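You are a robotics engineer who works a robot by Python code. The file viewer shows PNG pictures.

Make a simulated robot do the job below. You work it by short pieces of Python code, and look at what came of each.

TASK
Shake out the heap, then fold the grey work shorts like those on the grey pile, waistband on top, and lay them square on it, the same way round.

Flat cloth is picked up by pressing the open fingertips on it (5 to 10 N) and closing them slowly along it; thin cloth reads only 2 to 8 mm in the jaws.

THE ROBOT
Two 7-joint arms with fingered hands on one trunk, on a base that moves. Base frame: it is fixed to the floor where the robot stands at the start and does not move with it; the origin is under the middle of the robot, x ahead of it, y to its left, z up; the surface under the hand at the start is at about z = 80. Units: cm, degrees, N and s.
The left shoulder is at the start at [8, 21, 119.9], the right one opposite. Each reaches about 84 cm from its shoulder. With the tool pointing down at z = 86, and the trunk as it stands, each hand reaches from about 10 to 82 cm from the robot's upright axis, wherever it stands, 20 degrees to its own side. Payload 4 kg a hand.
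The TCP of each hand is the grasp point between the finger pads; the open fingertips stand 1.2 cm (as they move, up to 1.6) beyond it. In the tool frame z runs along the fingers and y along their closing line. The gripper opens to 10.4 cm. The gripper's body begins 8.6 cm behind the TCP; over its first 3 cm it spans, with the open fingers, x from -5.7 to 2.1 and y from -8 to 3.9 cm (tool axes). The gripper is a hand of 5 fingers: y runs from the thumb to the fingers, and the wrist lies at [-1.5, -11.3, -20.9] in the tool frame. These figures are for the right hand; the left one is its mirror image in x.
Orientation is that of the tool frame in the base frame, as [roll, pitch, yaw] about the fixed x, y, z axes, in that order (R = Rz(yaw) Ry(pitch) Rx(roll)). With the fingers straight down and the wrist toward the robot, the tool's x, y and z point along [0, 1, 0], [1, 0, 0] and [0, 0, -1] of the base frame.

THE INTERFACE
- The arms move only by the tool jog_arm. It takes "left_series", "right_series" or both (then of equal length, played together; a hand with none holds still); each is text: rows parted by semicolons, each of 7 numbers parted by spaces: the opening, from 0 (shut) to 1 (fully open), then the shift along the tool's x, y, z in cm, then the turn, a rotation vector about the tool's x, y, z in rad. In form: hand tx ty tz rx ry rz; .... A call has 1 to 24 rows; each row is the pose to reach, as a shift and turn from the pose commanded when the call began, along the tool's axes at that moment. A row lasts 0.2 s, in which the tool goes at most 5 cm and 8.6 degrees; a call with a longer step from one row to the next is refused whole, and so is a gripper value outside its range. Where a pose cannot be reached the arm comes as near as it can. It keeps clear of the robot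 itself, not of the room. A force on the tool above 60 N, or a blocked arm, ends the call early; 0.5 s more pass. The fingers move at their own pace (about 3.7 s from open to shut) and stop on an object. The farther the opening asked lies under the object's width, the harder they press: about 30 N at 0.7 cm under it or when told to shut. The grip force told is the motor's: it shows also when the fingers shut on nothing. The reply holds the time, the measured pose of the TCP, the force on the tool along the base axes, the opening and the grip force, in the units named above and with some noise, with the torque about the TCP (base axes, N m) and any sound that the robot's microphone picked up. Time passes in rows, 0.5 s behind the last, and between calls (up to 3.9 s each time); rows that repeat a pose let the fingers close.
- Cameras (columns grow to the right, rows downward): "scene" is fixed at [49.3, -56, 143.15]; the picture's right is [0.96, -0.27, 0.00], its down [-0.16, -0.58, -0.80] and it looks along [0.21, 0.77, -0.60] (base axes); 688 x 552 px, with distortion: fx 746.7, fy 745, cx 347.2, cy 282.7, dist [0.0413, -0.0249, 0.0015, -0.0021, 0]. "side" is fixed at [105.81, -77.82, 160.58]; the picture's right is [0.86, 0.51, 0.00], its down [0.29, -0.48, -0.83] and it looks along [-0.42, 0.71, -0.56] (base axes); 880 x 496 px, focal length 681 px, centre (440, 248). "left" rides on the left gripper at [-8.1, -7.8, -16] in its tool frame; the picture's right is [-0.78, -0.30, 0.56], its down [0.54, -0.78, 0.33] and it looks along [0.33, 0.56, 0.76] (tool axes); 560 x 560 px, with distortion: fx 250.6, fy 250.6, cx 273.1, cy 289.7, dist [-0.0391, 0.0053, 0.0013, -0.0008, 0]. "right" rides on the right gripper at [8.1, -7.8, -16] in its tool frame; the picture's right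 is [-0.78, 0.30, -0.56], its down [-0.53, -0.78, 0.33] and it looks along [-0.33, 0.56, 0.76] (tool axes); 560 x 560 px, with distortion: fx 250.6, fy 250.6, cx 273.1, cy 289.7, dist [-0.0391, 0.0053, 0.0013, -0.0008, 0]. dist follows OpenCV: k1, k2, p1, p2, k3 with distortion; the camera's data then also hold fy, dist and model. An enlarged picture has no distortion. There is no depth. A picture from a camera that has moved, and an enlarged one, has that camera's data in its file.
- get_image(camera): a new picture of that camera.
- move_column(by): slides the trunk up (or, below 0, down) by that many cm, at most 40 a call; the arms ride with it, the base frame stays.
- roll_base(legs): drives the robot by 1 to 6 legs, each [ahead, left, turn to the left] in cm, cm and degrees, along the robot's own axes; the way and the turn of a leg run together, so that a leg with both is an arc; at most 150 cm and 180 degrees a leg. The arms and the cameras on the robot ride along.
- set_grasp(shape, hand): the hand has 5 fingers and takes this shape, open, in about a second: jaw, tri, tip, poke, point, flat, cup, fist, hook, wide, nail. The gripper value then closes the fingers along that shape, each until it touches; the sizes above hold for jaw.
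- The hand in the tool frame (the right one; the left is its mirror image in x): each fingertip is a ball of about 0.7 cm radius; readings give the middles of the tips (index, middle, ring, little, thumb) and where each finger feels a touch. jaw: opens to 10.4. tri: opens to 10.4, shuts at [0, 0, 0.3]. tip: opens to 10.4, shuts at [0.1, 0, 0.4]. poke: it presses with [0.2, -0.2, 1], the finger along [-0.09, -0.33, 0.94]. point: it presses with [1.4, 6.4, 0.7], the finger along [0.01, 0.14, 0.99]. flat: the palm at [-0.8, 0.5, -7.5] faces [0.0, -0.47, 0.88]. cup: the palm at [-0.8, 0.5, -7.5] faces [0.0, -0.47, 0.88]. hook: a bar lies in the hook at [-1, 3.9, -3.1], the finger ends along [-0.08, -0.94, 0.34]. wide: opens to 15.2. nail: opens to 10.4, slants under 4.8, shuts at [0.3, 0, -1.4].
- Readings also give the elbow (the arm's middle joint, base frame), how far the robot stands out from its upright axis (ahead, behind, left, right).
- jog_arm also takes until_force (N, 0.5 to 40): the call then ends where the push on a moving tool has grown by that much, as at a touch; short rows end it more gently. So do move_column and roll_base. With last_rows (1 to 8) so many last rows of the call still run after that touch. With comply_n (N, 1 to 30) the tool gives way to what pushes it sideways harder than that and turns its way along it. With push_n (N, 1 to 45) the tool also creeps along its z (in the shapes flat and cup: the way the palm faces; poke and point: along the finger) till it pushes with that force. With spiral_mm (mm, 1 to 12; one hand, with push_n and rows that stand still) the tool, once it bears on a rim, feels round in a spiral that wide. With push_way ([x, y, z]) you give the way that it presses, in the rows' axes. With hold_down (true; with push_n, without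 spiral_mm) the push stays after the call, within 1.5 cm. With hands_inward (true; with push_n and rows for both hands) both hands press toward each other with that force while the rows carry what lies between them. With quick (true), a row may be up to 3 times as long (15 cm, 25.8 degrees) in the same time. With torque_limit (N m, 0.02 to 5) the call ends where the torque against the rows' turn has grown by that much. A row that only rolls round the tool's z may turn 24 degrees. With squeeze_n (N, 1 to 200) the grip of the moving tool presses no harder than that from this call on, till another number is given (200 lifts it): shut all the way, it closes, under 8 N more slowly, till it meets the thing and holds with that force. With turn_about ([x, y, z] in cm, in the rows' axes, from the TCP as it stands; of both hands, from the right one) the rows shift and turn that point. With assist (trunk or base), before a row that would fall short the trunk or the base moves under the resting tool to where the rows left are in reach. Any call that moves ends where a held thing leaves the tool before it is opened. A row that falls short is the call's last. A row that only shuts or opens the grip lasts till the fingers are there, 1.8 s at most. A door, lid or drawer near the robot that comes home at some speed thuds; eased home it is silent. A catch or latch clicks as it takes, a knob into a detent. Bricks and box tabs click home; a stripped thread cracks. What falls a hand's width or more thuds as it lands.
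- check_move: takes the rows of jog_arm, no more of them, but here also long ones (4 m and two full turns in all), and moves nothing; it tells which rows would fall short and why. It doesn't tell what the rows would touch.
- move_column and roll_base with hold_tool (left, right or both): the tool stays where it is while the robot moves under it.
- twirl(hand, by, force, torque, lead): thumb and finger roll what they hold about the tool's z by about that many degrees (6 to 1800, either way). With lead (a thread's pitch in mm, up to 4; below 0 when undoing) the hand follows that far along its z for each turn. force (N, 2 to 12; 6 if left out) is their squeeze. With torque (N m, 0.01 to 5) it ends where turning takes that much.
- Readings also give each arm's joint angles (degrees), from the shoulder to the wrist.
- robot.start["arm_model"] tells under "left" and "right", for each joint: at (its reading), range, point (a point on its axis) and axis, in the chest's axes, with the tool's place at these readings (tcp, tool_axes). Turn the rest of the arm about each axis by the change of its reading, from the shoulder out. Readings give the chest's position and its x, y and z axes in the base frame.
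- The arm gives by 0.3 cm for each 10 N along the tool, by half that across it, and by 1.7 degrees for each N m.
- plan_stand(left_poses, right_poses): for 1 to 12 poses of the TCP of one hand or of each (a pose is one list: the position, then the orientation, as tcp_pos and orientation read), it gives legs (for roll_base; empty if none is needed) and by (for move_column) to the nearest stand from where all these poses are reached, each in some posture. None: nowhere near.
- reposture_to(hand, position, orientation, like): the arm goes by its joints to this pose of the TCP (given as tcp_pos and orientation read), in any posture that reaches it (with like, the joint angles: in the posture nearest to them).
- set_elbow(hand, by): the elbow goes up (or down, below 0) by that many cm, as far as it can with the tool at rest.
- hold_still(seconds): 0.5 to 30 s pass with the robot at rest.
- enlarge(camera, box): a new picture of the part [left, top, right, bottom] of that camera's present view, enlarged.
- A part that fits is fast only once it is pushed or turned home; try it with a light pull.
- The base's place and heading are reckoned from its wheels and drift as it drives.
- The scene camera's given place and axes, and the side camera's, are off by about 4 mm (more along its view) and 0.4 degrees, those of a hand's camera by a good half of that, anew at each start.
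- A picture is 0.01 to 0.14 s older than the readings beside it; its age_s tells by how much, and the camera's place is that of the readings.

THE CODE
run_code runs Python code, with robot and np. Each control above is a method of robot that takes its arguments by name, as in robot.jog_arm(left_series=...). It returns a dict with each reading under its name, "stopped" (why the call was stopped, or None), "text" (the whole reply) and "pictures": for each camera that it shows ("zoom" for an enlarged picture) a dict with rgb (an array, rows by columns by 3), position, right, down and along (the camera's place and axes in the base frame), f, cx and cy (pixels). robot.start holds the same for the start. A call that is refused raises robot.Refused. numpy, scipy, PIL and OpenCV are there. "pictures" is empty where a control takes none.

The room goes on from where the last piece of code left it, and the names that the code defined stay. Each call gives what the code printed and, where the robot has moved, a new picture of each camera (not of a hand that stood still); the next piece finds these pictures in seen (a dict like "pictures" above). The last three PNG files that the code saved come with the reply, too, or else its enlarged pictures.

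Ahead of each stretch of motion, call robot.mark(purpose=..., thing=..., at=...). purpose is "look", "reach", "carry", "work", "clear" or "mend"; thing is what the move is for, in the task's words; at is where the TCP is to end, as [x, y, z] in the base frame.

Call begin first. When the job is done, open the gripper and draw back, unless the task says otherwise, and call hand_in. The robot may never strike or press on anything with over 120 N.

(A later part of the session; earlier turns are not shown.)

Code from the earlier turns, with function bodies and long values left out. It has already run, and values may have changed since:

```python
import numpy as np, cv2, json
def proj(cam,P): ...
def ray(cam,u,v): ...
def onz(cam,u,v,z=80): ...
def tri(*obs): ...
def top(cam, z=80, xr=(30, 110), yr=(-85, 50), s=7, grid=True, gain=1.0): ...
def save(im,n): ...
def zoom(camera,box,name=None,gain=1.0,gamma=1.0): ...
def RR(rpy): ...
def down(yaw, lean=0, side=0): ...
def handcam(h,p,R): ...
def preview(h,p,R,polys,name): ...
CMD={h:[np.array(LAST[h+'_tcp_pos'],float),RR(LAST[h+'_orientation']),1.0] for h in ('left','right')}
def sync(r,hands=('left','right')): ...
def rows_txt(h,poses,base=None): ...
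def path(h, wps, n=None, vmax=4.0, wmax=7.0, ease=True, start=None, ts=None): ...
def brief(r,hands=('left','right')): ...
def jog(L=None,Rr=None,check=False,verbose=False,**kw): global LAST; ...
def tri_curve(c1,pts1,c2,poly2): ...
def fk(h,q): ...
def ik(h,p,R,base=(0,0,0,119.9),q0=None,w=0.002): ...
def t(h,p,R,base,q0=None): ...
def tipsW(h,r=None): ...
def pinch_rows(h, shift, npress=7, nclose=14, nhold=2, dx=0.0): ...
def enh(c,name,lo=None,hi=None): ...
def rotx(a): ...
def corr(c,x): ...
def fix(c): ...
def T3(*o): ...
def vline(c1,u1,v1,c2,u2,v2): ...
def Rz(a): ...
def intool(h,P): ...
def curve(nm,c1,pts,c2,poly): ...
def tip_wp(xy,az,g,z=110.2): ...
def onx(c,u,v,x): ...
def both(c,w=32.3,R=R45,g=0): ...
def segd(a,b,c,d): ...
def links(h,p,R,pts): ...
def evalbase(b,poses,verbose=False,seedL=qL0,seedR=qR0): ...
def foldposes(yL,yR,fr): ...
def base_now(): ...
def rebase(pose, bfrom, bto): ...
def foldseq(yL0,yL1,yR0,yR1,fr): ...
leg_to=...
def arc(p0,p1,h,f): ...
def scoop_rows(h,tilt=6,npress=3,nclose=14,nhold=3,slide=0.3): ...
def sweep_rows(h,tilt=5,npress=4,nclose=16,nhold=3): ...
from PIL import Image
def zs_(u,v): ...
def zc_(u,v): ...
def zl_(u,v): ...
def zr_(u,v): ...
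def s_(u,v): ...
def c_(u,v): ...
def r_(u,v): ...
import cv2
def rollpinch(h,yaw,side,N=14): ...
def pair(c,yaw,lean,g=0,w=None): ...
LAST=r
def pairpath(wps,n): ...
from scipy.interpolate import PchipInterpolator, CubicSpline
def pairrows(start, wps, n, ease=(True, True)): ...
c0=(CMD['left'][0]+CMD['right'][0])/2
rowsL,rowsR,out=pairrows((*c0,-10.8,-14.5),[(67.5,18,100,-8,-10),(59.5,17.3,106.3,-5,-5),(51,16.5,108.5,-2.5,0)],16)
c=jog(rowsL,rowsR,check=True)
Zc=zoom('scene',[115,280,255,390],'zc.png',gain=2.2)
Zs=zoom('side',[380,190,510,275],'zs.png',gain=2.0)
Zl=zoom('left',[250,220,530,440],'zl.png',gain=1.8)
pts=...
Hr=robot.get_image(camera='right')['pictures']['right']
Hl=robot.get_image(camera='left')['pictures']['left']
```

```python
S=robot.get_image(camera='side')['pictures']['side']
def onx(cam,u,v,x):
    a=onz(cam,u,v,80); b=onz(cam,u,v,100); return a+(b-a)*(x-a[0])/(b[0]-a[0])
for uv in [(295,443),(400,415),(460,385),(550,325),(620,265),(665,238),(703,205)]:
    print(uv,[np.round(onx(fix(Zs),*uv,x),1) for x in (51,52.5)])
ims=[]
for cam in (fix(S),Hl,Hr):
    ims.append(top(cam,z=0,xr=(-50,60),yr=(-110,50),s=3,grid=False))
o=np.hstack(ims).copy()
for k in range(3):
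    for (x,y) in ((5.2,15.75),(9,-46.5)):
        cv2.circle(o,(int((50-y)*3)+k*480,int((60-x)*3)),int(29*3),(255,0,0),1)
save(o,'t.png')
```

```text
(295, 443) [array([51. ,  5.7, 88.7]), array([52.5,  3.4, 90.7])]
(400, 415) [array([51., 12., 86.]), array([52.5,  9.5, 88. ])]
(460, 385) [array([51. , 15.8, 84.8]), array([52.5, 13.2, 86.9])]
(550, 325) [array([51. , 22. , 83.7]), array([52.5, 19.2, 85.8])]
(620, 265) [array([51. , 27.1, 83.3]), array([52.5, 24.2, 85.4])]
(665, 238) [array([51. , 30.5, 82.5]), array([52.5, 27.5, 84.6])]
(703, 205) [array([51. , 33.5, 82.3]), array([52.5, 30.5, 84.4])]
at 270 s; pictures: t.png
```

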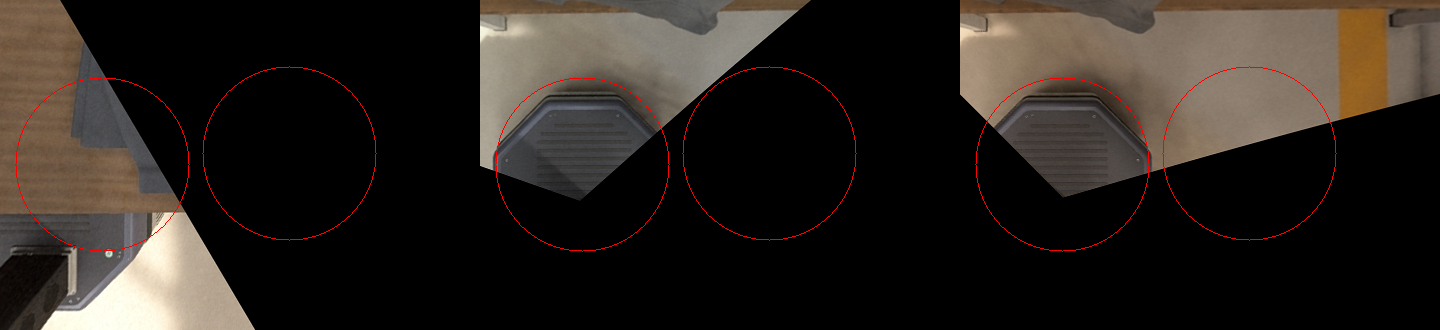

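```python
robot.mark(purpose="carry",thing="folded grey work shorts",at=[55.0,-54.2,108.5])
leg=leg_to((9.3,-46.3,0)); print(leg)
r=robot.roll_base(legs=[leg]); LAST=r; sync(r); brief(r); print(r['robot x, y, heading'],r['chest position'])
Hl=robot.get_image(camera='left')['pictures']['left']; Hr=robot.get_image(camera='right')['pictures']['right']
a=top(Hl,z=83,xr=(42,86),yr=(-66,-22),s=15,gain=1.8)
b=top(Hr,z=83,xr=(42,86),yr=(-66,-22),s=15,gain=1.8)
save(np.hstack([a,b]),'t.png')
```

```text
[4.2, -62.0, 0.1]
t 274.1 stopped: None
  left [56.03, -37.39, 108.47] [179.6, 4.8, 80.9] F [0.9, -2.3, 1.1] gap 1.5 grip 15.5 q [36.5, 73.2, -65.3, 115.8, 52.7, -95.9, 56.0]
  right [55.49, -54.11, 108.66] [180.0, -4.9, 97.1] F [-1.5, 1.0, -0.9] gap 1.38 grip 15.7 q [31.9, 69.0, -61.1, 116.9, 47.7, -103.2, 57.9]
[10.25, -46.51, 0.9] [10.32, -46.51, 123.96]
at 274 s; pictures: scene, right, left, side, t.png
```

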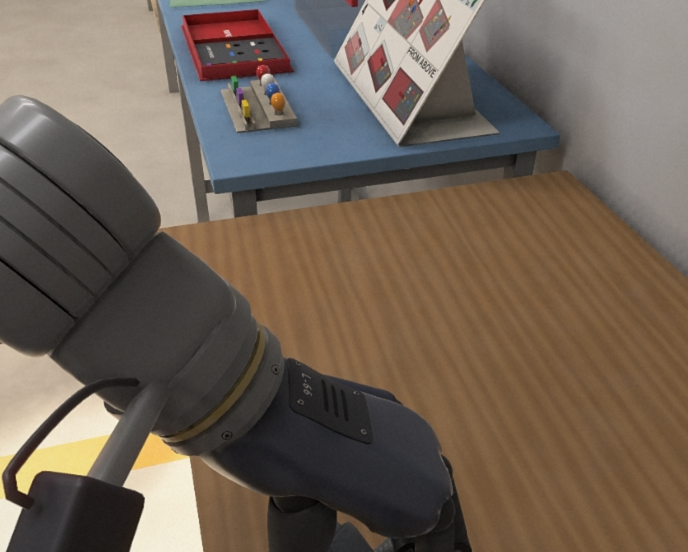

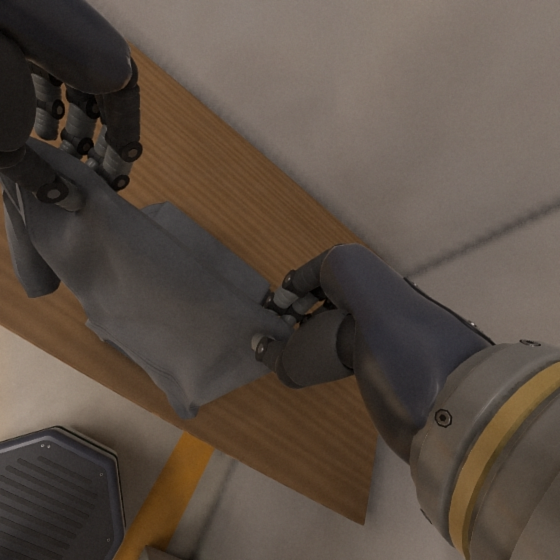

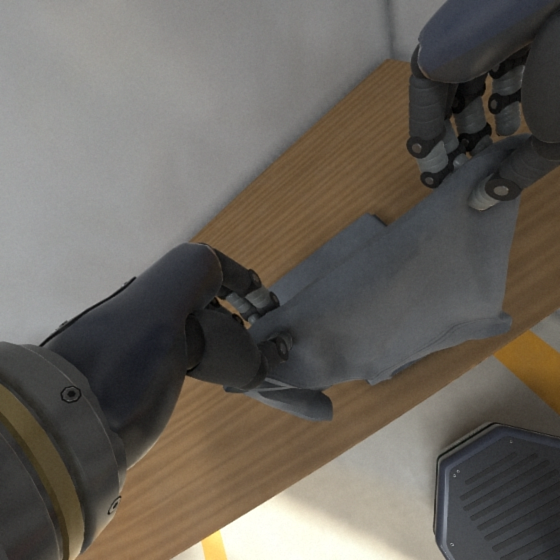

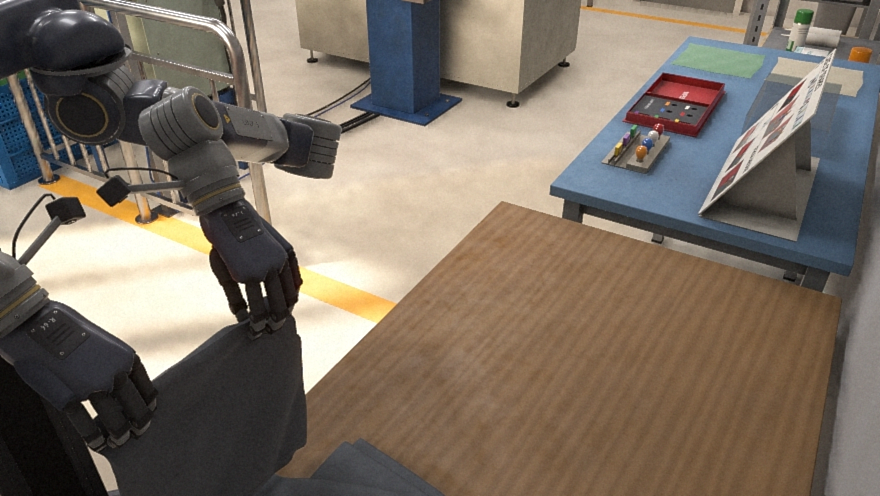

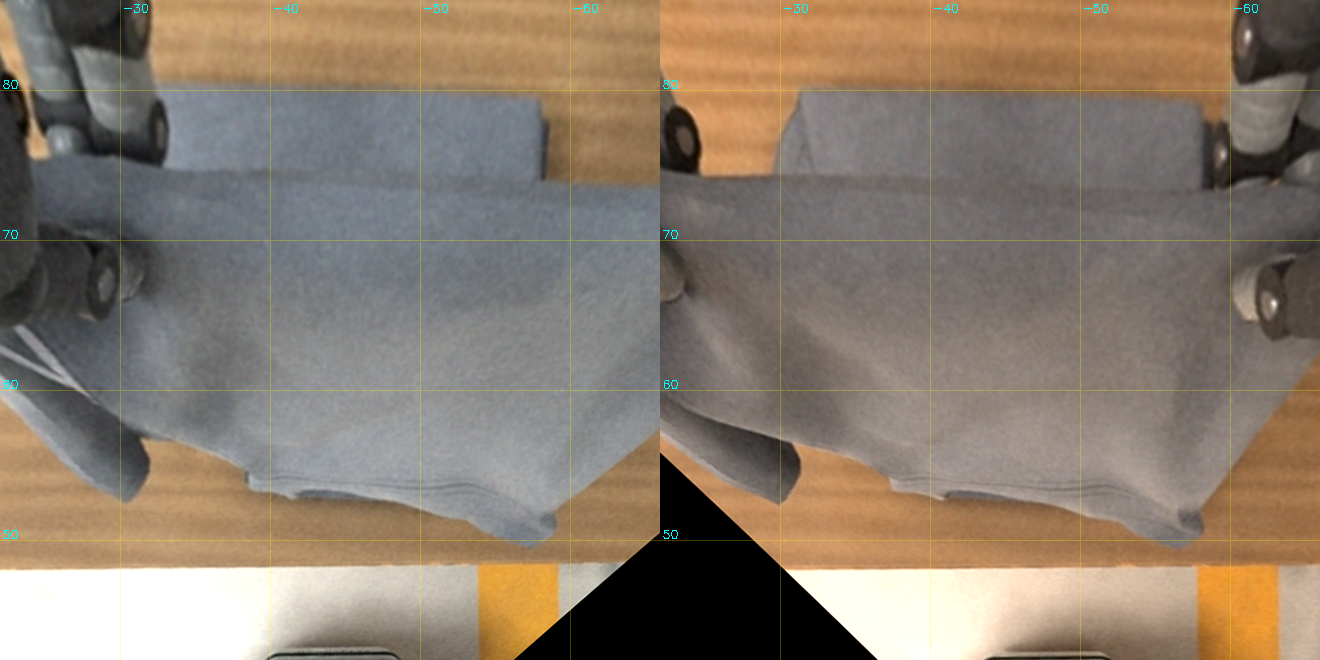

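```python
robot.mark(purpose="carry",thing="folded grey work shorts",at=[75.5,-54.0,85.3])
c0=(CMD['left'][0]+CMD['right'][0])/2; print(c0)
W=16.7
rowsL,rowsR,out=pairrows((*c0,-1.85,0),[(55.3,-45.6,106.2,-1.85,0),(57.0,-45.6,104.0,-1.85,-2),(61,-45.6,101.3,-1.85,-5),(65.5,-45.65,97.8,-1.85,-8)],14)
for o in out: print(np.round(o,1))
c=jog(rowsL,rowsR,check=True)
if 'every row is in reach' in c['text']:
    r=jog(rowsL,rowsR)
    Hl=robot.get_image(camera='left')['pictures']['left']; Hr=robot.get_image(camera='right')['pictures']['right']
    a=top(Hl,z=83,xr=(42,86),yr=(-66,-22),s=15,gain=1.8)
    b=top(Hr,z=83,xr=(42,86),yr=(-66,-22),s=15,gain=1.8)
    save(np.hstack([a,b]),'t.png')
    Zs=zoom('side',[170,340,450,496],'zs.png',gain=2.0)
```

```text
[ 55.76  -45.75  108.565]
[ 55.6 -45.7 108.3  -1.8   0. ]
[ 55.4 -45.7 107.5  -1.8   0. ]
[ 55.3 -45.6 106.3  -1.8   0. ]
[ 55.9 -45.6 105.   -1.8  -0.8]
[ 57.  -45.6 104.   -1.8  -2. ]
[ 58.2 -45.6 103.1  -1.8  -3. ]
[ 59.4 -45.6 102.3  -1.8  -3.9]
[ 60.6 -45.6 101.5  -1.8  -4.8]
[ 61.8 -45.6 100.7  -1.8  -5.6]
[ 63.  -45.6  99.8  -1.8  -6.4]
[ 64.1 -45.6  99.   -1.8  -7.1]
[ 64.9 -45.6  98.3  -1.8  -7.6]
[ 65.3 -45.6  97.9  -1.8  -7.9]
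[ 65.5 -45.6  97.8  -1.8  -8. ]
every row is in reach
left fingertips at the last pose, as now bent (base frame): [[67.0, -38.2, 97.3], [67.4, -36.6, 97.2], [67.3, -34.8, 97.3], [67.9, -33.3, 98.5], [65.2, -37.6, 97.9]]
right fingertips at the last pose, as now bent (base frame): [[66.5, -53.3, 97.2], [66.6, -55.0, 97.3], [66.6, -56.8, 97.3], [67.0, -58.3, 98.4], [64.6, -53.9, 97.8]]
t 277.7 stopped: None
  left [65.81, -37.39, 97.81] [-172.4, 4.8, 81.4] F [1.1, -0.5, -1.6] gap 1.5 grip 15.0 q [30.3, 66.4, -72.4, 87.3, 48.9, -79.5, 41.3]
  right [65.29, -54.06, 97.78] [-172.3, -5.1, 96.3] F [-1.0, -0.5, 0.7] gap 1.38 grip 14.7 q [28.4, 62.1, -68.1, 89.2, 43.2, -84.0, 43.9]
at 278 s; pictures: scene, right, left, side, t.png, zs.png
```

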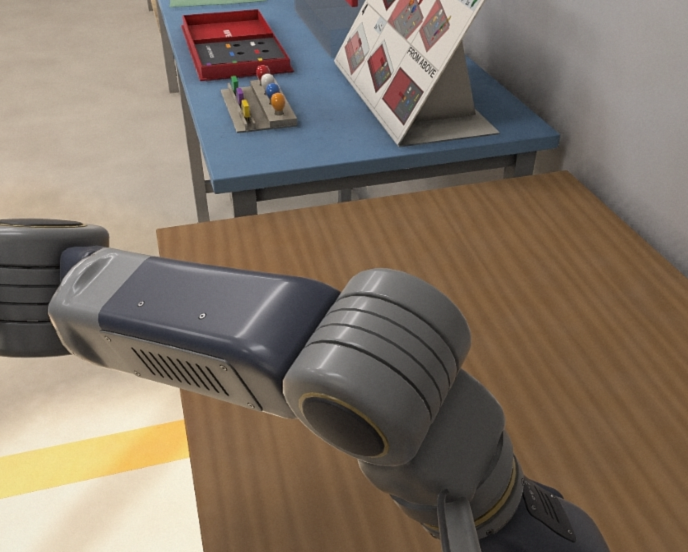

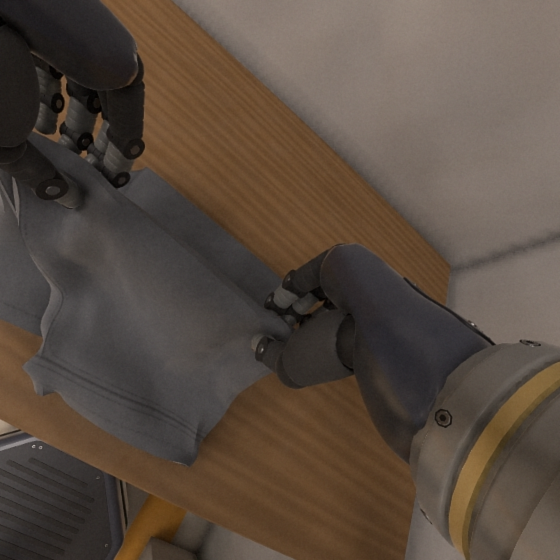

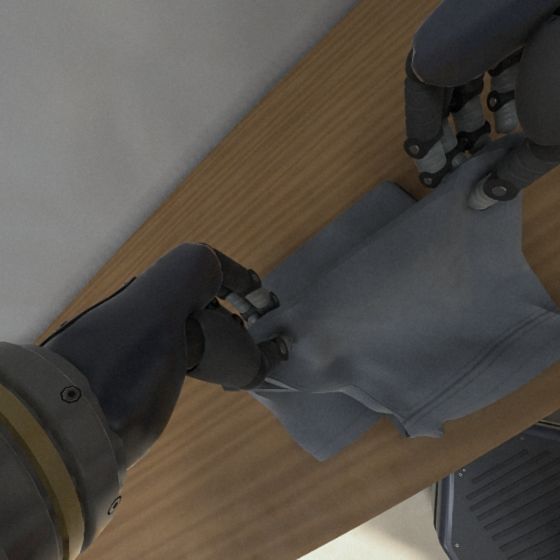

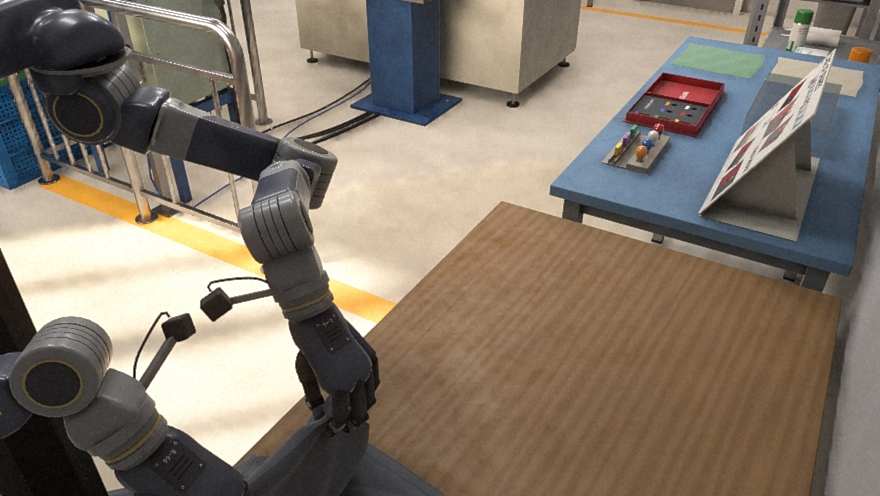

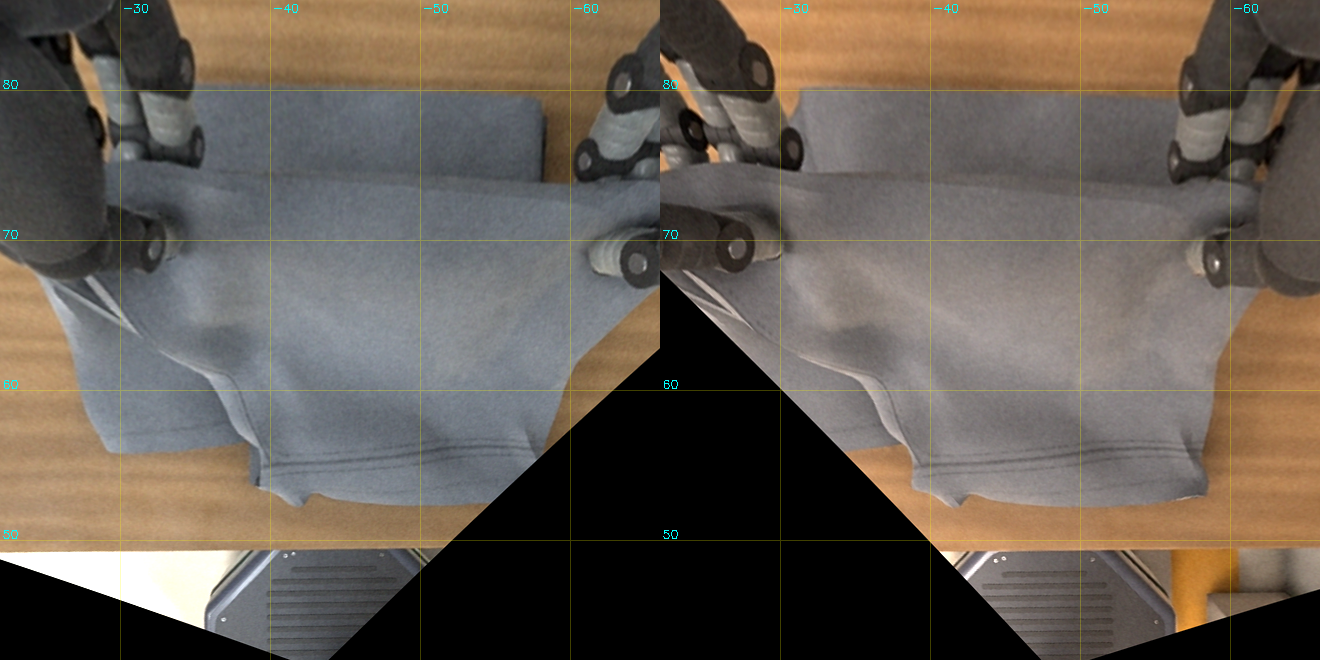

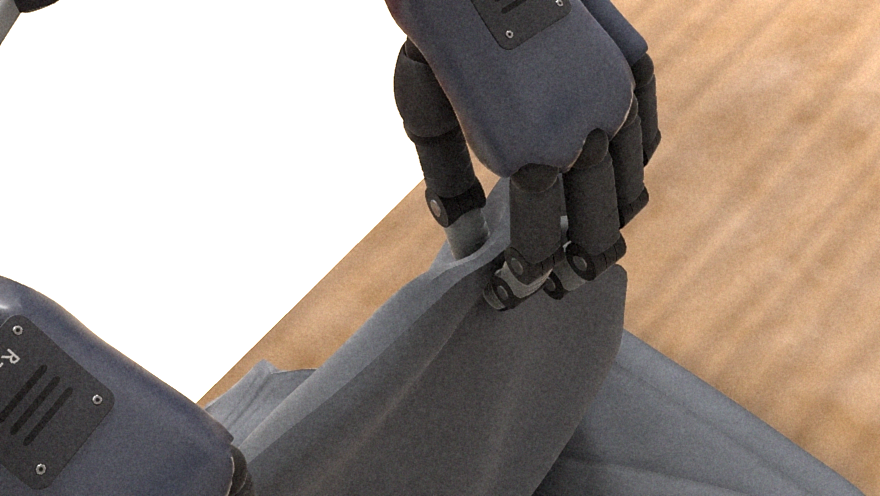

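```python
rowsL,rowsR,out=pairrows(tuple(out[-1]),[(70.8,-45.7,93,-1.85,-11),(74.4,-45.7,88.5,-1.85,-14),(75.7,-45.7,86.0,-1.85,-16)],13)
c=jog(rowsL,rowsR,check=True)
if 'every row is in reach' in c['text']:
    r=jog(rowsL,rowsR)
    Hl=robot.get_image(camera='left')['pictures']['left']; Hr=robot.get_image(camera='right')['pictures']['right']
    a=top(Hl,z=84.5,xr=(42,86),yr=(-66,-22),s=15,gain=1.8)
    b=top(Hr,z=84.5,xr=(42,86),yr=(-66,-22),s=15,gain=1.8)
    save(np.hstack([a,b]),'t.png')
    Zs=zoom('side',[190,370,470,496],'zs.png',gain=2.0)
```

```text
every row is in reach
left fingertips at the last pose, as now bent (base frame): [[77.1, -38.3, 85.3], [77.5, -36.6, 85.2], [77.5, -34.9, 85.4], [78.1, -33.3, 86.5], [75.5, -37.7, 86.2]]
right fingertips at the last pose, as now bent (base frame): [[76.6, -53.4, 85.2], [76.7, -55.1, 85.3], [76.8, -56.8, 85.4], [77.3, -58.4, 86.4], [74.8, -53.9, 86.1]]
t 280.5 stopped: None
  left [76.01, -37.51, 86.02] [-164.0, 4.8, 82.2] F [-1.2, -0.6, 0.4] gap 1.47 grip 14.7 q [8.4, 67.0, -67.8, 36.3, 57.1, -62.0, 18.1]
  right [75.47, -54.13, 86.03] [-164.0, -4.8, 95.5] F [0.4, 2.5, -0.7] gap 1.35 grip 15.2 q [9.2, 64.6, -64.2, 40.5, 50.7, -64.5, 23.7]
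at 281 s; pictures: scene, right, left, side, t.png, zs.png
```

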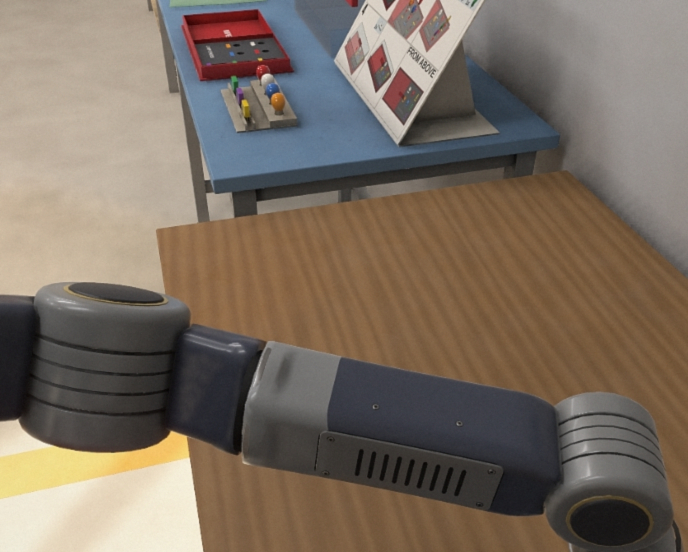

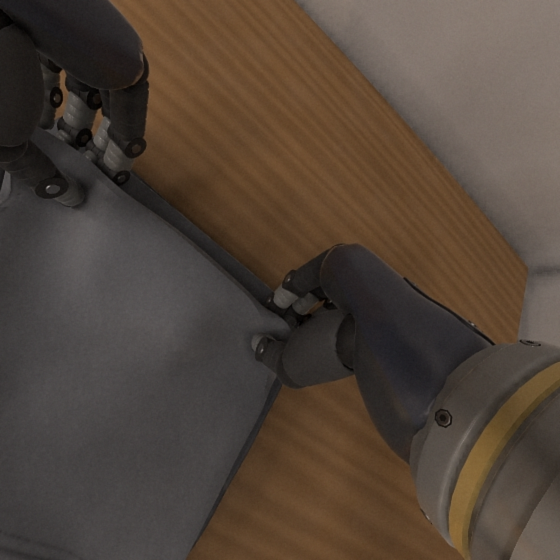

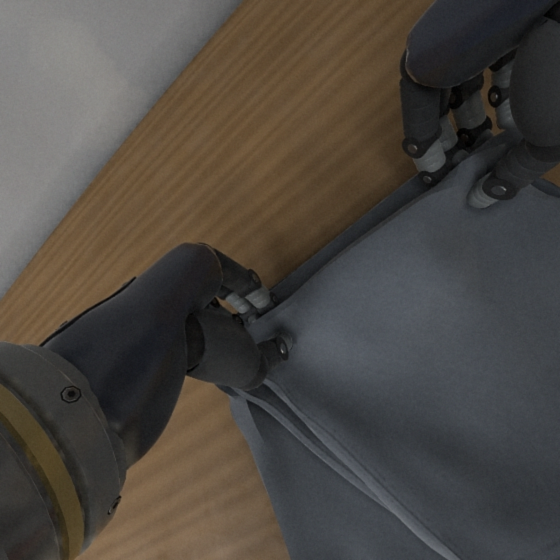

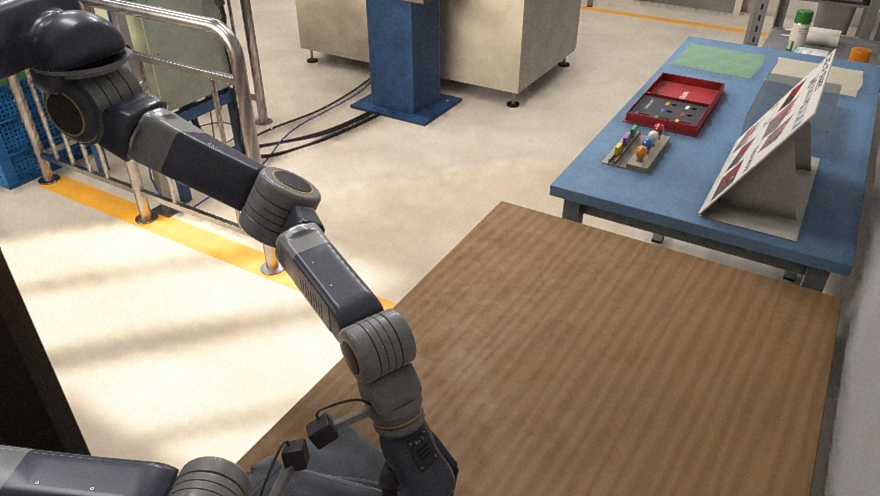

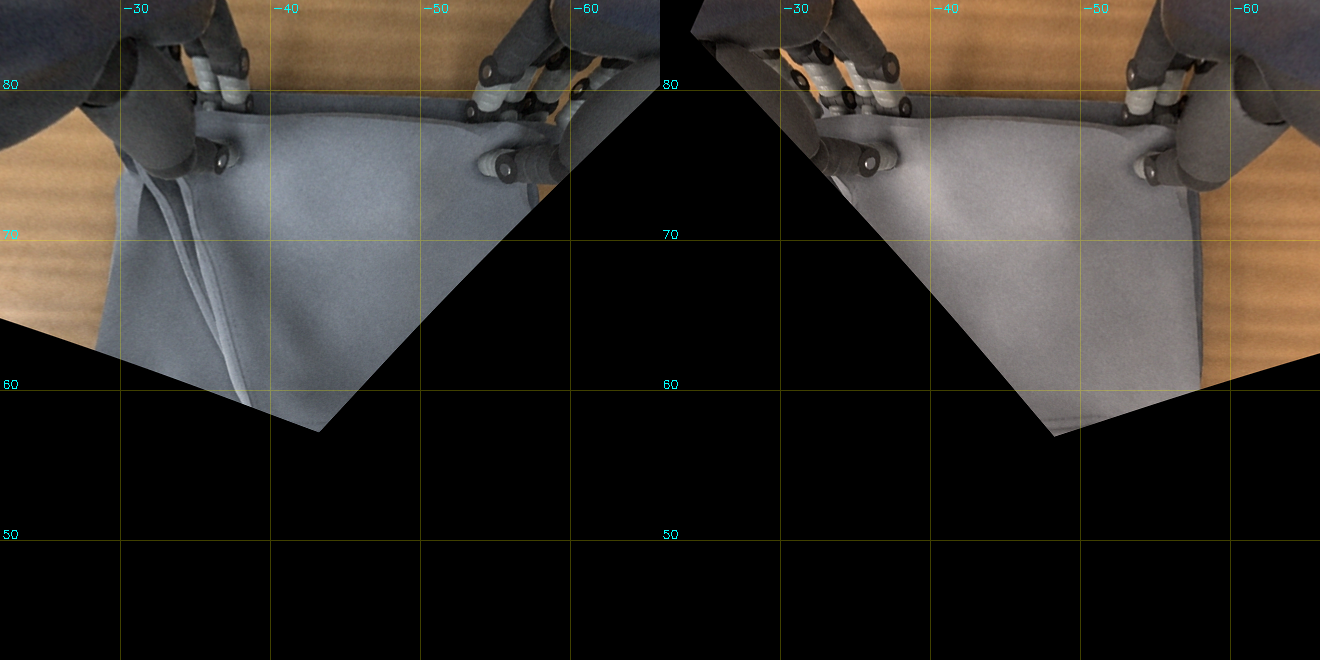

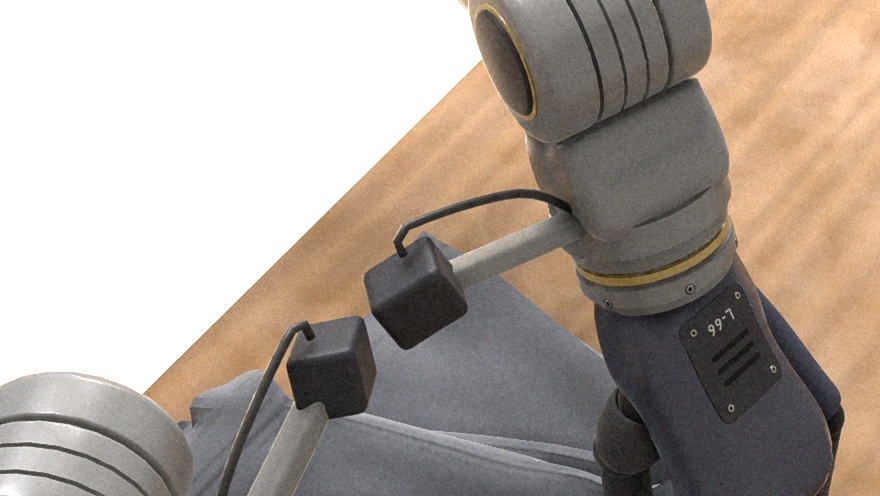

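```python
robot.mark(purpose="clear",thing="folded grey work shorts on the grey pile",at=[55.0,-61.0,104.0])
rows={}
for h,yaw,side,yend,yawend in (('left',81,-5,-30.0,84),('right',97,5,-61.0,92)):
    p0,R0,g0=CMD[h]
    d=R0.as_matrix()[:,1].copy(); d[2]=0; d/=np.linalg.norm(d)
    rr=[(p0+np.array([0,0,-0.3]),R0,0.13)]
    for i in range(1,8):
        g=0.14+0.05*i
        rr.append((p0+np.array([0,0,-0.5+0.05*i])+d*(g-0.14)*5.2*1.15,R0,g))
    pl=rr[-1][0]
    up=path(h,[(pl+np.array([0,0,4.5]),down(yaw,-11,side),0.55),(np.array([72,(pl[1]*2+yend)/3,97.]),down(yaw,0,side*0.6),0.6),(np.array([55,yend,104.]),down(yawend,12,0),0.6)],n=16,start=rr[-1])
    rows[h]=rr+up
for a,b in zip(rows['left'],rows['right']): print(np.round(a[0],1),np.round(b[0],1),round(a[2],2))
c=jog(rows['left'],rows['right'],check=True)
if 'every row is in reach' in c['text']:
    r=jog(rows['left'],rows['right'])
    Hl=robot.get_image(camera='left')['pictures']['left']; Hr=robot.get_image(camera='right')['pictures']['right']
    a=top(Hl,z=84,xr=(42,86),yr=(-66,-22),s=15,gain=1.8)
    b=top(Hr,z=84,xr=(42,86),yr=(-66,-22),s=15,gain=1.8)
    save(np.hstack([a,b]),'t.png')
    Zs=zoom('side',[190,370,470,496],'zs.png',gain=2.0)
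```

```text
[ 76.  -37.4  85.7] [ 75.4 -54.   85.7] 0.13
[ 76.3 -37.4  85.6] [ 75.7 -54.   85.6] 0.19
[ 76.6 -37.4  85.6] [ 76.  -54.   85.6] 0.24
[ 76.9 -37.5  85.6] [ 76.3 -53.9  85.6] 0.29
[ 77.2 -37.5  85.7] [ 76.6 -53.9  85.7] 0.34
[ 77.4 -37.6  85.8] [ 76.9 -53.9  85.8] 0.39
[ 77.7 -37.6  85.8] [ 77.2 -53.8  85.8] 0.44
[ 78.  -37.7  85.8] [ 77.5 -53.8  85.8] 0.49
[ 78.  -37.7  86.5] [ 77.5 -53.8  86.5] 0.5
[ 78.  -37.7  88.3] [ 77.5 -53.8  88.3] 0.52
[ 78.  -37.7  90.5] [ 77.5 -53.8  90.5] 0.55
[ 77.3 -37.4  92.5] [ 76.8 -54.1  92.4] 0.56
[ 75.7 -36.6  94.3] [ 75.3 -54.8  94.3] 0.58
[ 73.7 -35.8  95.8] [ 73.5 -55.6  95.9] 0.59
[ 71.8 -35.   97.1] [ 71.7 -56.3  97.2] 0.6
[ 70.  -34.4  98.3] [ 70.  -56.9  98.4] 0.6
[ 68.1 -33.8  99.4] [ 68.1 -57.5  99.5] 0.6
[ 66.2 -33.1 100.5] [ 66.2 -58.1 100.6] 0.6
[ 64.1 -32.5 101.4] [ 64.2 -58.7 101.5] 0.6
[ 62.  -31.9 102.3] [ 62.  -59.3 102.4] 0.6
[ 59.8 -31.2 103. ] [ 59.8 -59.9 103.1] 0.6
[ 57.4 -30.6 103.6] [ 57.5 -60.4 103.6] 0.6
[ 55.6 -30.2 103.9] [ 55.6 -60.9 103.9] 0.6
[ 55. -30. 104.] [ 55. -61. 104.] 0.6
every row is in reach
left fingertips at the last pose, as now bent (base frame): [[56.4, -30.8, 103.9], [56.5, -29.2, 104.0], [56.5, -27.4, 104.2], [56.5, -25.9, 105.5], [54.5, -30.3, 103.9]]
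right fingertips at the last pose, as now bent (base frame): [[56.4, -60.5, 103.8], [56.3, -62.2, 104.0], [56.1, -63.9, 104.2], [56.0, -65.4, 105.3], [54.4, -60.8, 103.7]]
t 285.8 stopped: None
  left [55.04, -30.11, 103.97] [168.0, 0.2, 83.9] F [0.1, -0.3, 1.2] gap 6.09 grip 0.1 q [59.5, 61.4, -81.2, 129.6, 32.2, -83.8, 50.6]
  right [54.95, -61.14, 103.93] [168.2, -0.2, 92.0] F [0.5, 3.6, -1.3] gap 6.21 grip 0.0 q [52.4, 56.4, -78.5, 130.2, 24.7, -93.6, 54.3]
at 286 s; pictures: scene, right, left, side, t.png, zs.png
```

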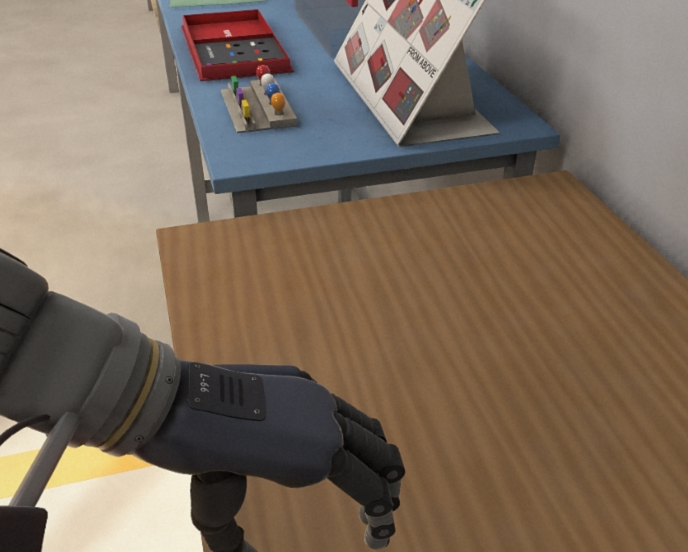

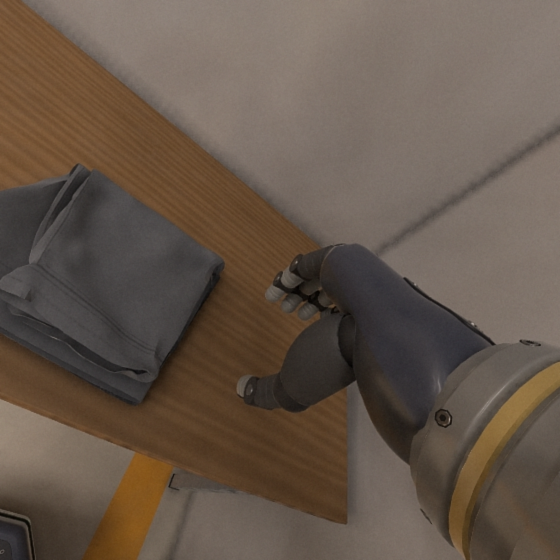

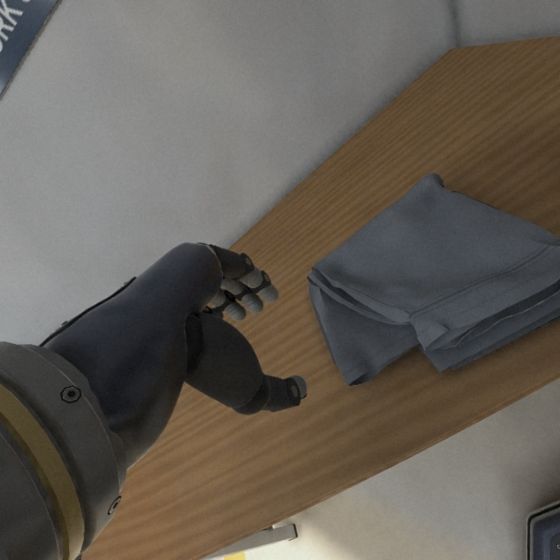

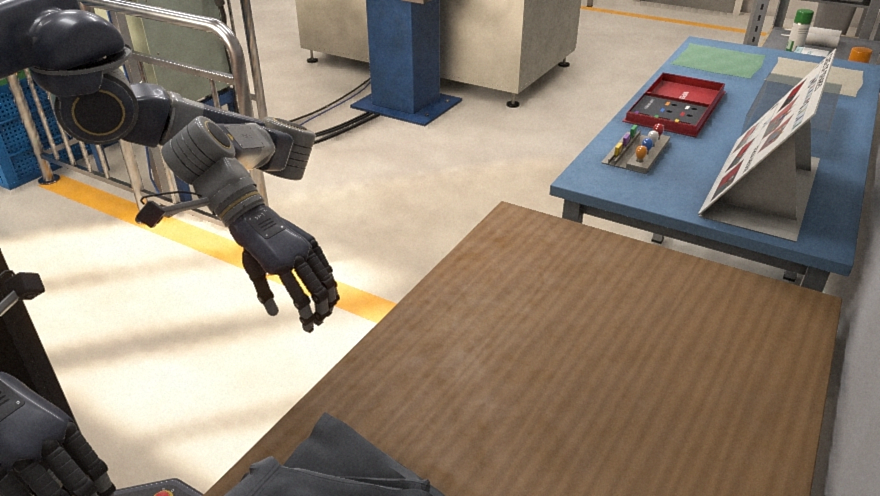

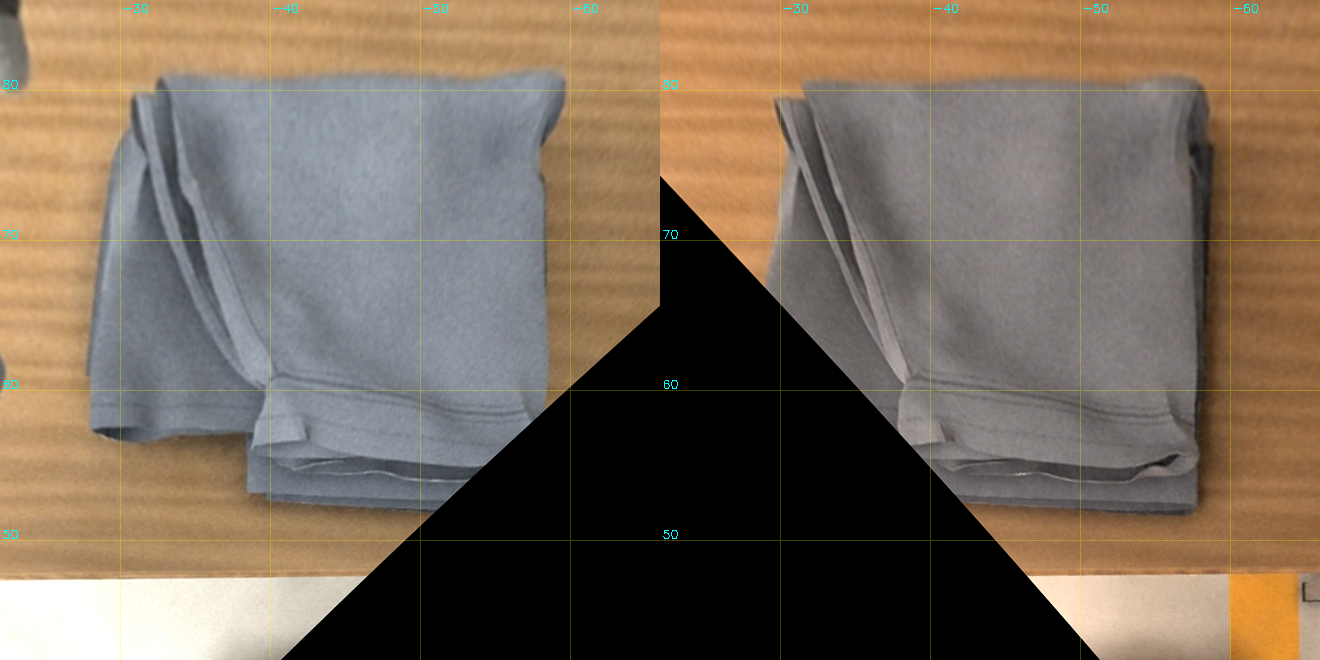

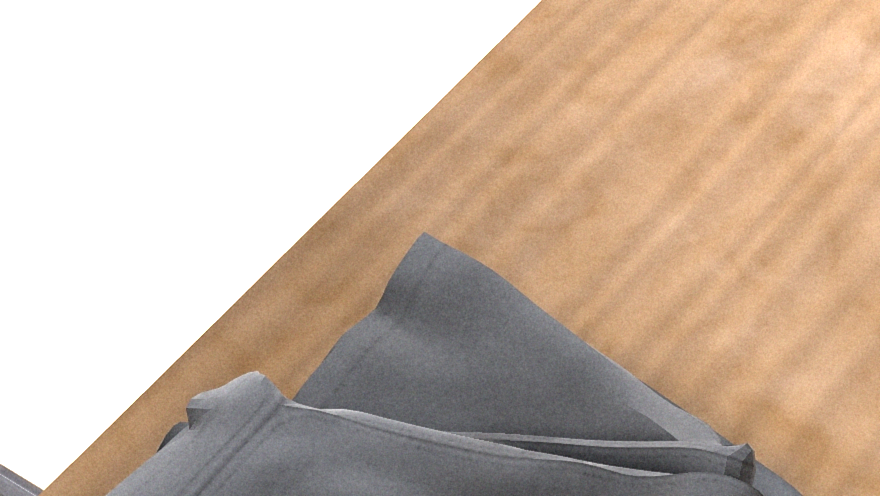

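```python
Zl=zoom('left',[295,155,560,420],'zl.png',gain=1.9)
Zr=zoom('right',[0,150,265,415],'zr.png',gain=1.8)
for n in ('zl.png','zr.png'):
    Image.open(n).resize((1120,1120),Image.LANCZOS).save(n)
```

```text
at 286 s; pictures: zl.png, zr.png
```

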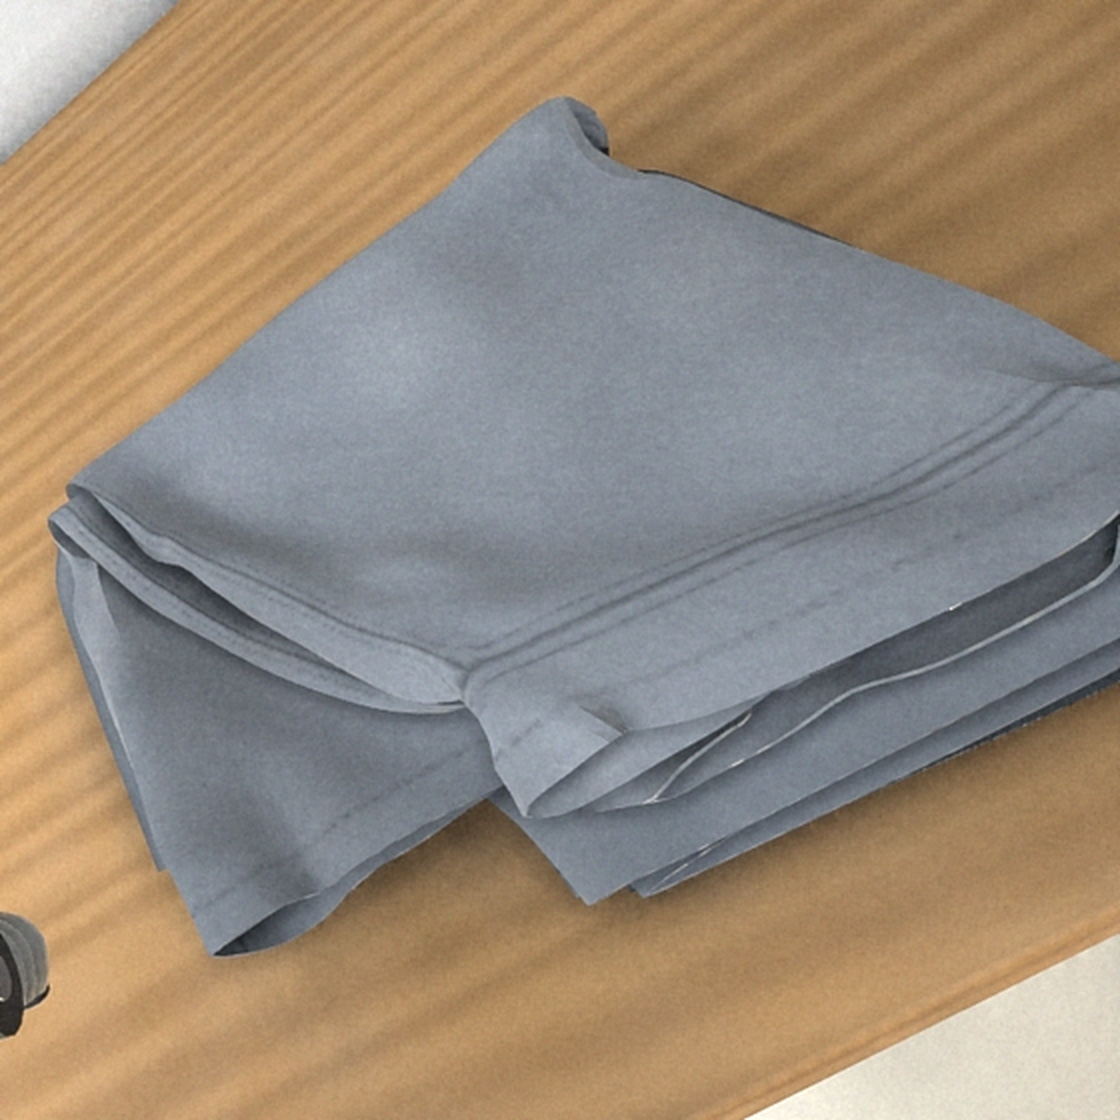

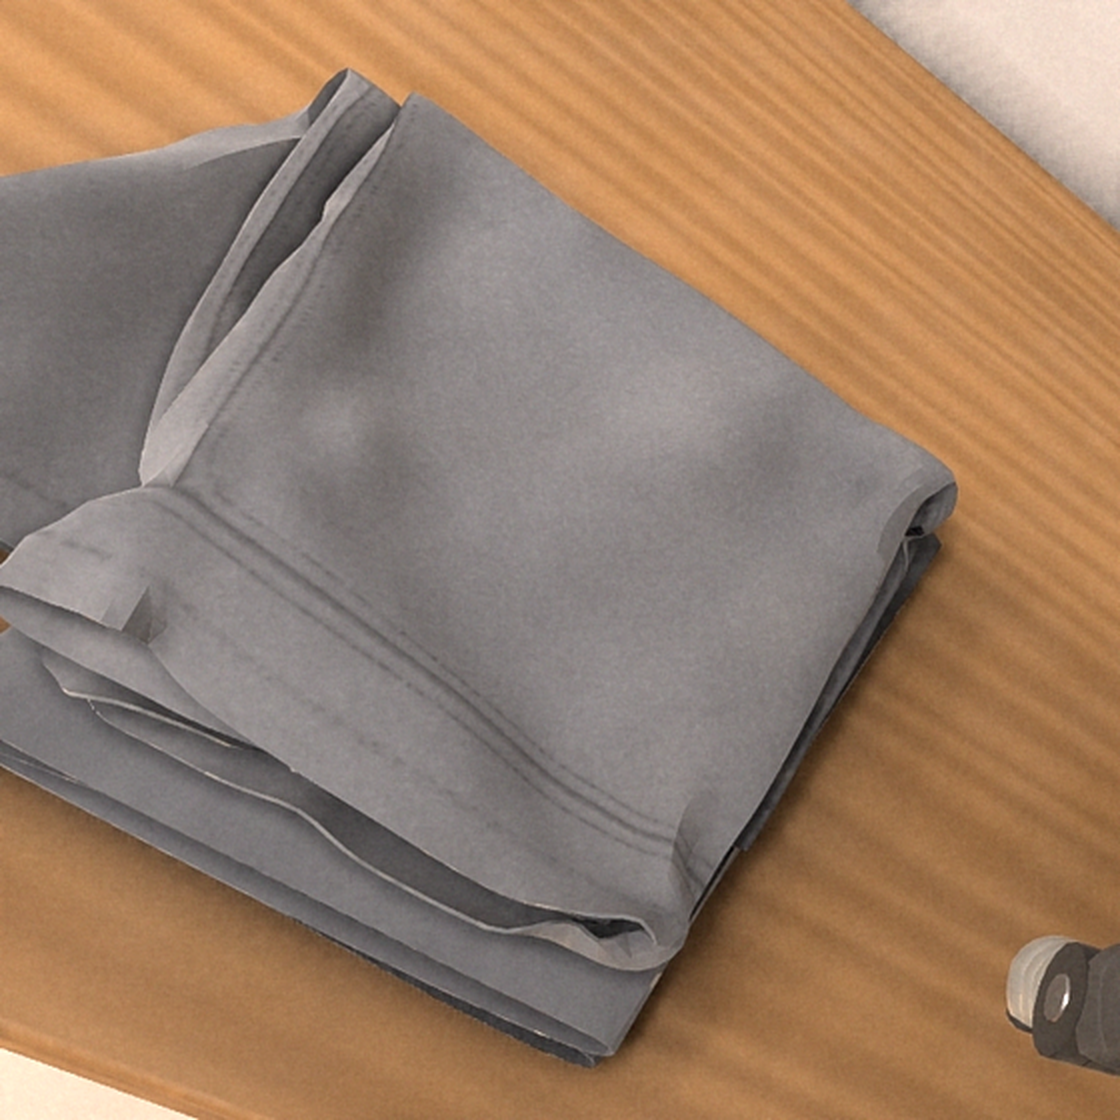

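```python
L_=lambda u,v:(Zl,u/2,v/2); R2=lambda u,v:(Zr,u/2,v/2)
pts={'roll L outer':[L_(70,487),R2(412,93)],'roll L inner':[L_(50,517),R2(348,69)],'roll R':[L_(570,100),R2(950,483)],
'band seam L':[L_(468,680),R2(160,490)],'band kink':[L_(622,733),R2(150,640)],'band fleck':[L_(953,608),R2(295,769)],
'layer1 corner':[L_(655,802),R2(88,700)],'layer1 mid':[L_(850,692),R2(305,818)],'band R seam':[L_(1060,385),R2(680,840)]}
for k,o in pts.items(): print(k,T3(*o))
for k,(Z,u,v),zs in (('pile waist R',R2(612,1055),(81.5,82.5)),('pile waist L',L_(590,905),(81.5,82.5)),('my waist R',R2(665,950),(83.5,84.5)),('my waist L',L_(527,817),(85,86,87)),('my hem L',L_(215,955),(83,84,85)),('my hem mid',L_(460,812),(82,83,84)),('pile hem L',L_(162,868),(81,82)),('pile far R',R2(940,545),(81.5,83))):
    print(k,[np.round(onz(Z,u,v,z),1) for z in zs])
print('hem L side',[np.round(onz(fix(Zs),425,233,z),1) for z in (83,84,85)])
```

```text
roll L outer (array([ 77.87, -33.03,  86.29]), [0.01, 0.01])
roll L inner (array([ 76.65, -31.57,  86.63]), [0.05, 0.05])
roll R (array([ 76.86, -57.58,  86.98]), [0.01, 0.01])
band seam L (array([ 59.12, -40.  ,  86.91]), [0.03, 0.03])
band kink (array([ 56.1 , -42.23,  85.44]), [0.03, 0.03])
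band fleck (array([ 52.93, -47.92,  90.6 ]), [0.18, 0.18])
layer1 corner (array([ 54.76, -41.8 ,  83.54]), [0.06, 0.06])
layer1 mid (array([ 54.64, -47.49,  83.36]), [0.07, 0.07])
band R seam (array([ 57.93, -56.14,  85.49]), [0.01, 0.01])
pile waist R [array([ 52.8, -58.2,  81.5]), array([ 52.6, -58.1,  82.5])]
pile waist L [array([ 53.8, -38.7,  81.5]), array([ 53.5, -38.6,  82.5])]
my waist R [array([ 55.5, -57.7,  83.5]), array([ 55.2, -57.6,  84.5])]
my waist L [array([ 55.6, -38.8,  85. ]), array([ 55.2, -38.7,  86. ]), array([ 54.8, -38.6,  87. ])]
my hem L [array([ 57.7, -27.9,  83. ]), array([ 57.3, -28.2,  84. ]), array([ 56.8, -28.4,  85. ])]
my hem mid [array([ 57.9, -37.4,  82. ]), array([ 57.5, -37.4,  83. ]), array([ 57.1, -37.4,  84. ])]
pile hem L [array([ 62.5, -27.1,  81. ]), array([ 61.9, -27.4,  82. ])]
pile far R [array([ 78.6, -59.4,  81.5]), array([ 77.2, -59.1,  83. ])]
hem L side [array([ 54.4, -26.5,  83. ]), array([ 55.1, -27.1,  84. ]), array([ 55.7, -27.8,  85. ])]
at 286 s; pictures: none, as the robot has not moved
```

```python
def thumbpose(th,R,g):
    return (np.array(th,float)-R.apply([0,-(0.7+g*5.18),0.3]),R,g)
RLb=down(72,38,-4); RRb=down(106,38,4)
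qL=LAST['left_joint angles']; qR=LAST['right_joint angles']
base=(10.25,-46.5,0.9,124)
for x in (50.5,57.5):
    a=thumbpose((x,-42.3,84.3),RLb,0.4); b=thumbpose((x,-55.0,84.3),RRb,0.4)
    t('left',a[0],a[1],base,qL); t('right',b[0],b[1],base,qR)
    print('cams',np.round(a[0]+a[1].apply([-8.1,-7.8,-16]),1),np.round(b[0]+b[1].apply([8.1,-7.8,-16]),1))
a=thumbpose((51,-40.4,85.6),RLb,0.4); b=thumbpose((51,-56.6,85.6),RRb,0.4)
rowsL=path('left',[a],n=12); rowsR=path('right',[b],n=12)
c=jog(rowsL,rowsR,check=True)
```

```text
left [ 52.40869136 -42.89816753  86.24244097] (10.25, -46.5, 0.9, 124) err 0.00 [  51.   51. -141.  105.  -53.  -61.  113.] elbow [ 32.  -5. 107.]
right [ 52.42840438 -54.46880923  86.24244097] (10.25, -46.5, 0.9, 124) err 0.00 [  59.   57. -147.  108.  -57.  -62.  120.] elbow [ 31. -90. 109.]
cams [ 34.7 -44.5  94.5] [ 34.8 -52.3  94.5]
left [ 59.40869136 -42.89816753  86.24244097] (10.25, -46.5, 0.9, 124) err 0.01 [  58.   40. -123.   97.  -51.  -39.   99.] elbow [ 27.  -7. 102.]
right [ 59.42840438 -54.46880923  86.24244097] (10.25, -46.5, 0.9, 124) err 0.00 [  61.   52. -132.  100.  -53.  -45.  113.] elbow [ 29. -89. 107.]
cams [ 41.7 -44.5  94.5] [ 41.8 -52.3  94.5]
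every row is in reach
left fingertips at the last pose, as now bent (base frame): [[55.8, -42.7, 89.6], [56.4, -41.1, 89.5], [56.7, -39.4, 89.7], [56.8, -37.7, 90.8], [50.2, -40.2, 84.9]]
right fingertips at the last pose, as now bent (base frame): [[55.8, -54.7, 89.5], [56.4, -56.3, 89.4], [56.7, -58.0, 89.6], [56.7, -59.5, 90.7], [50.1, -56.9, 84.8]]
at 286 s; pictures: scene, side
```

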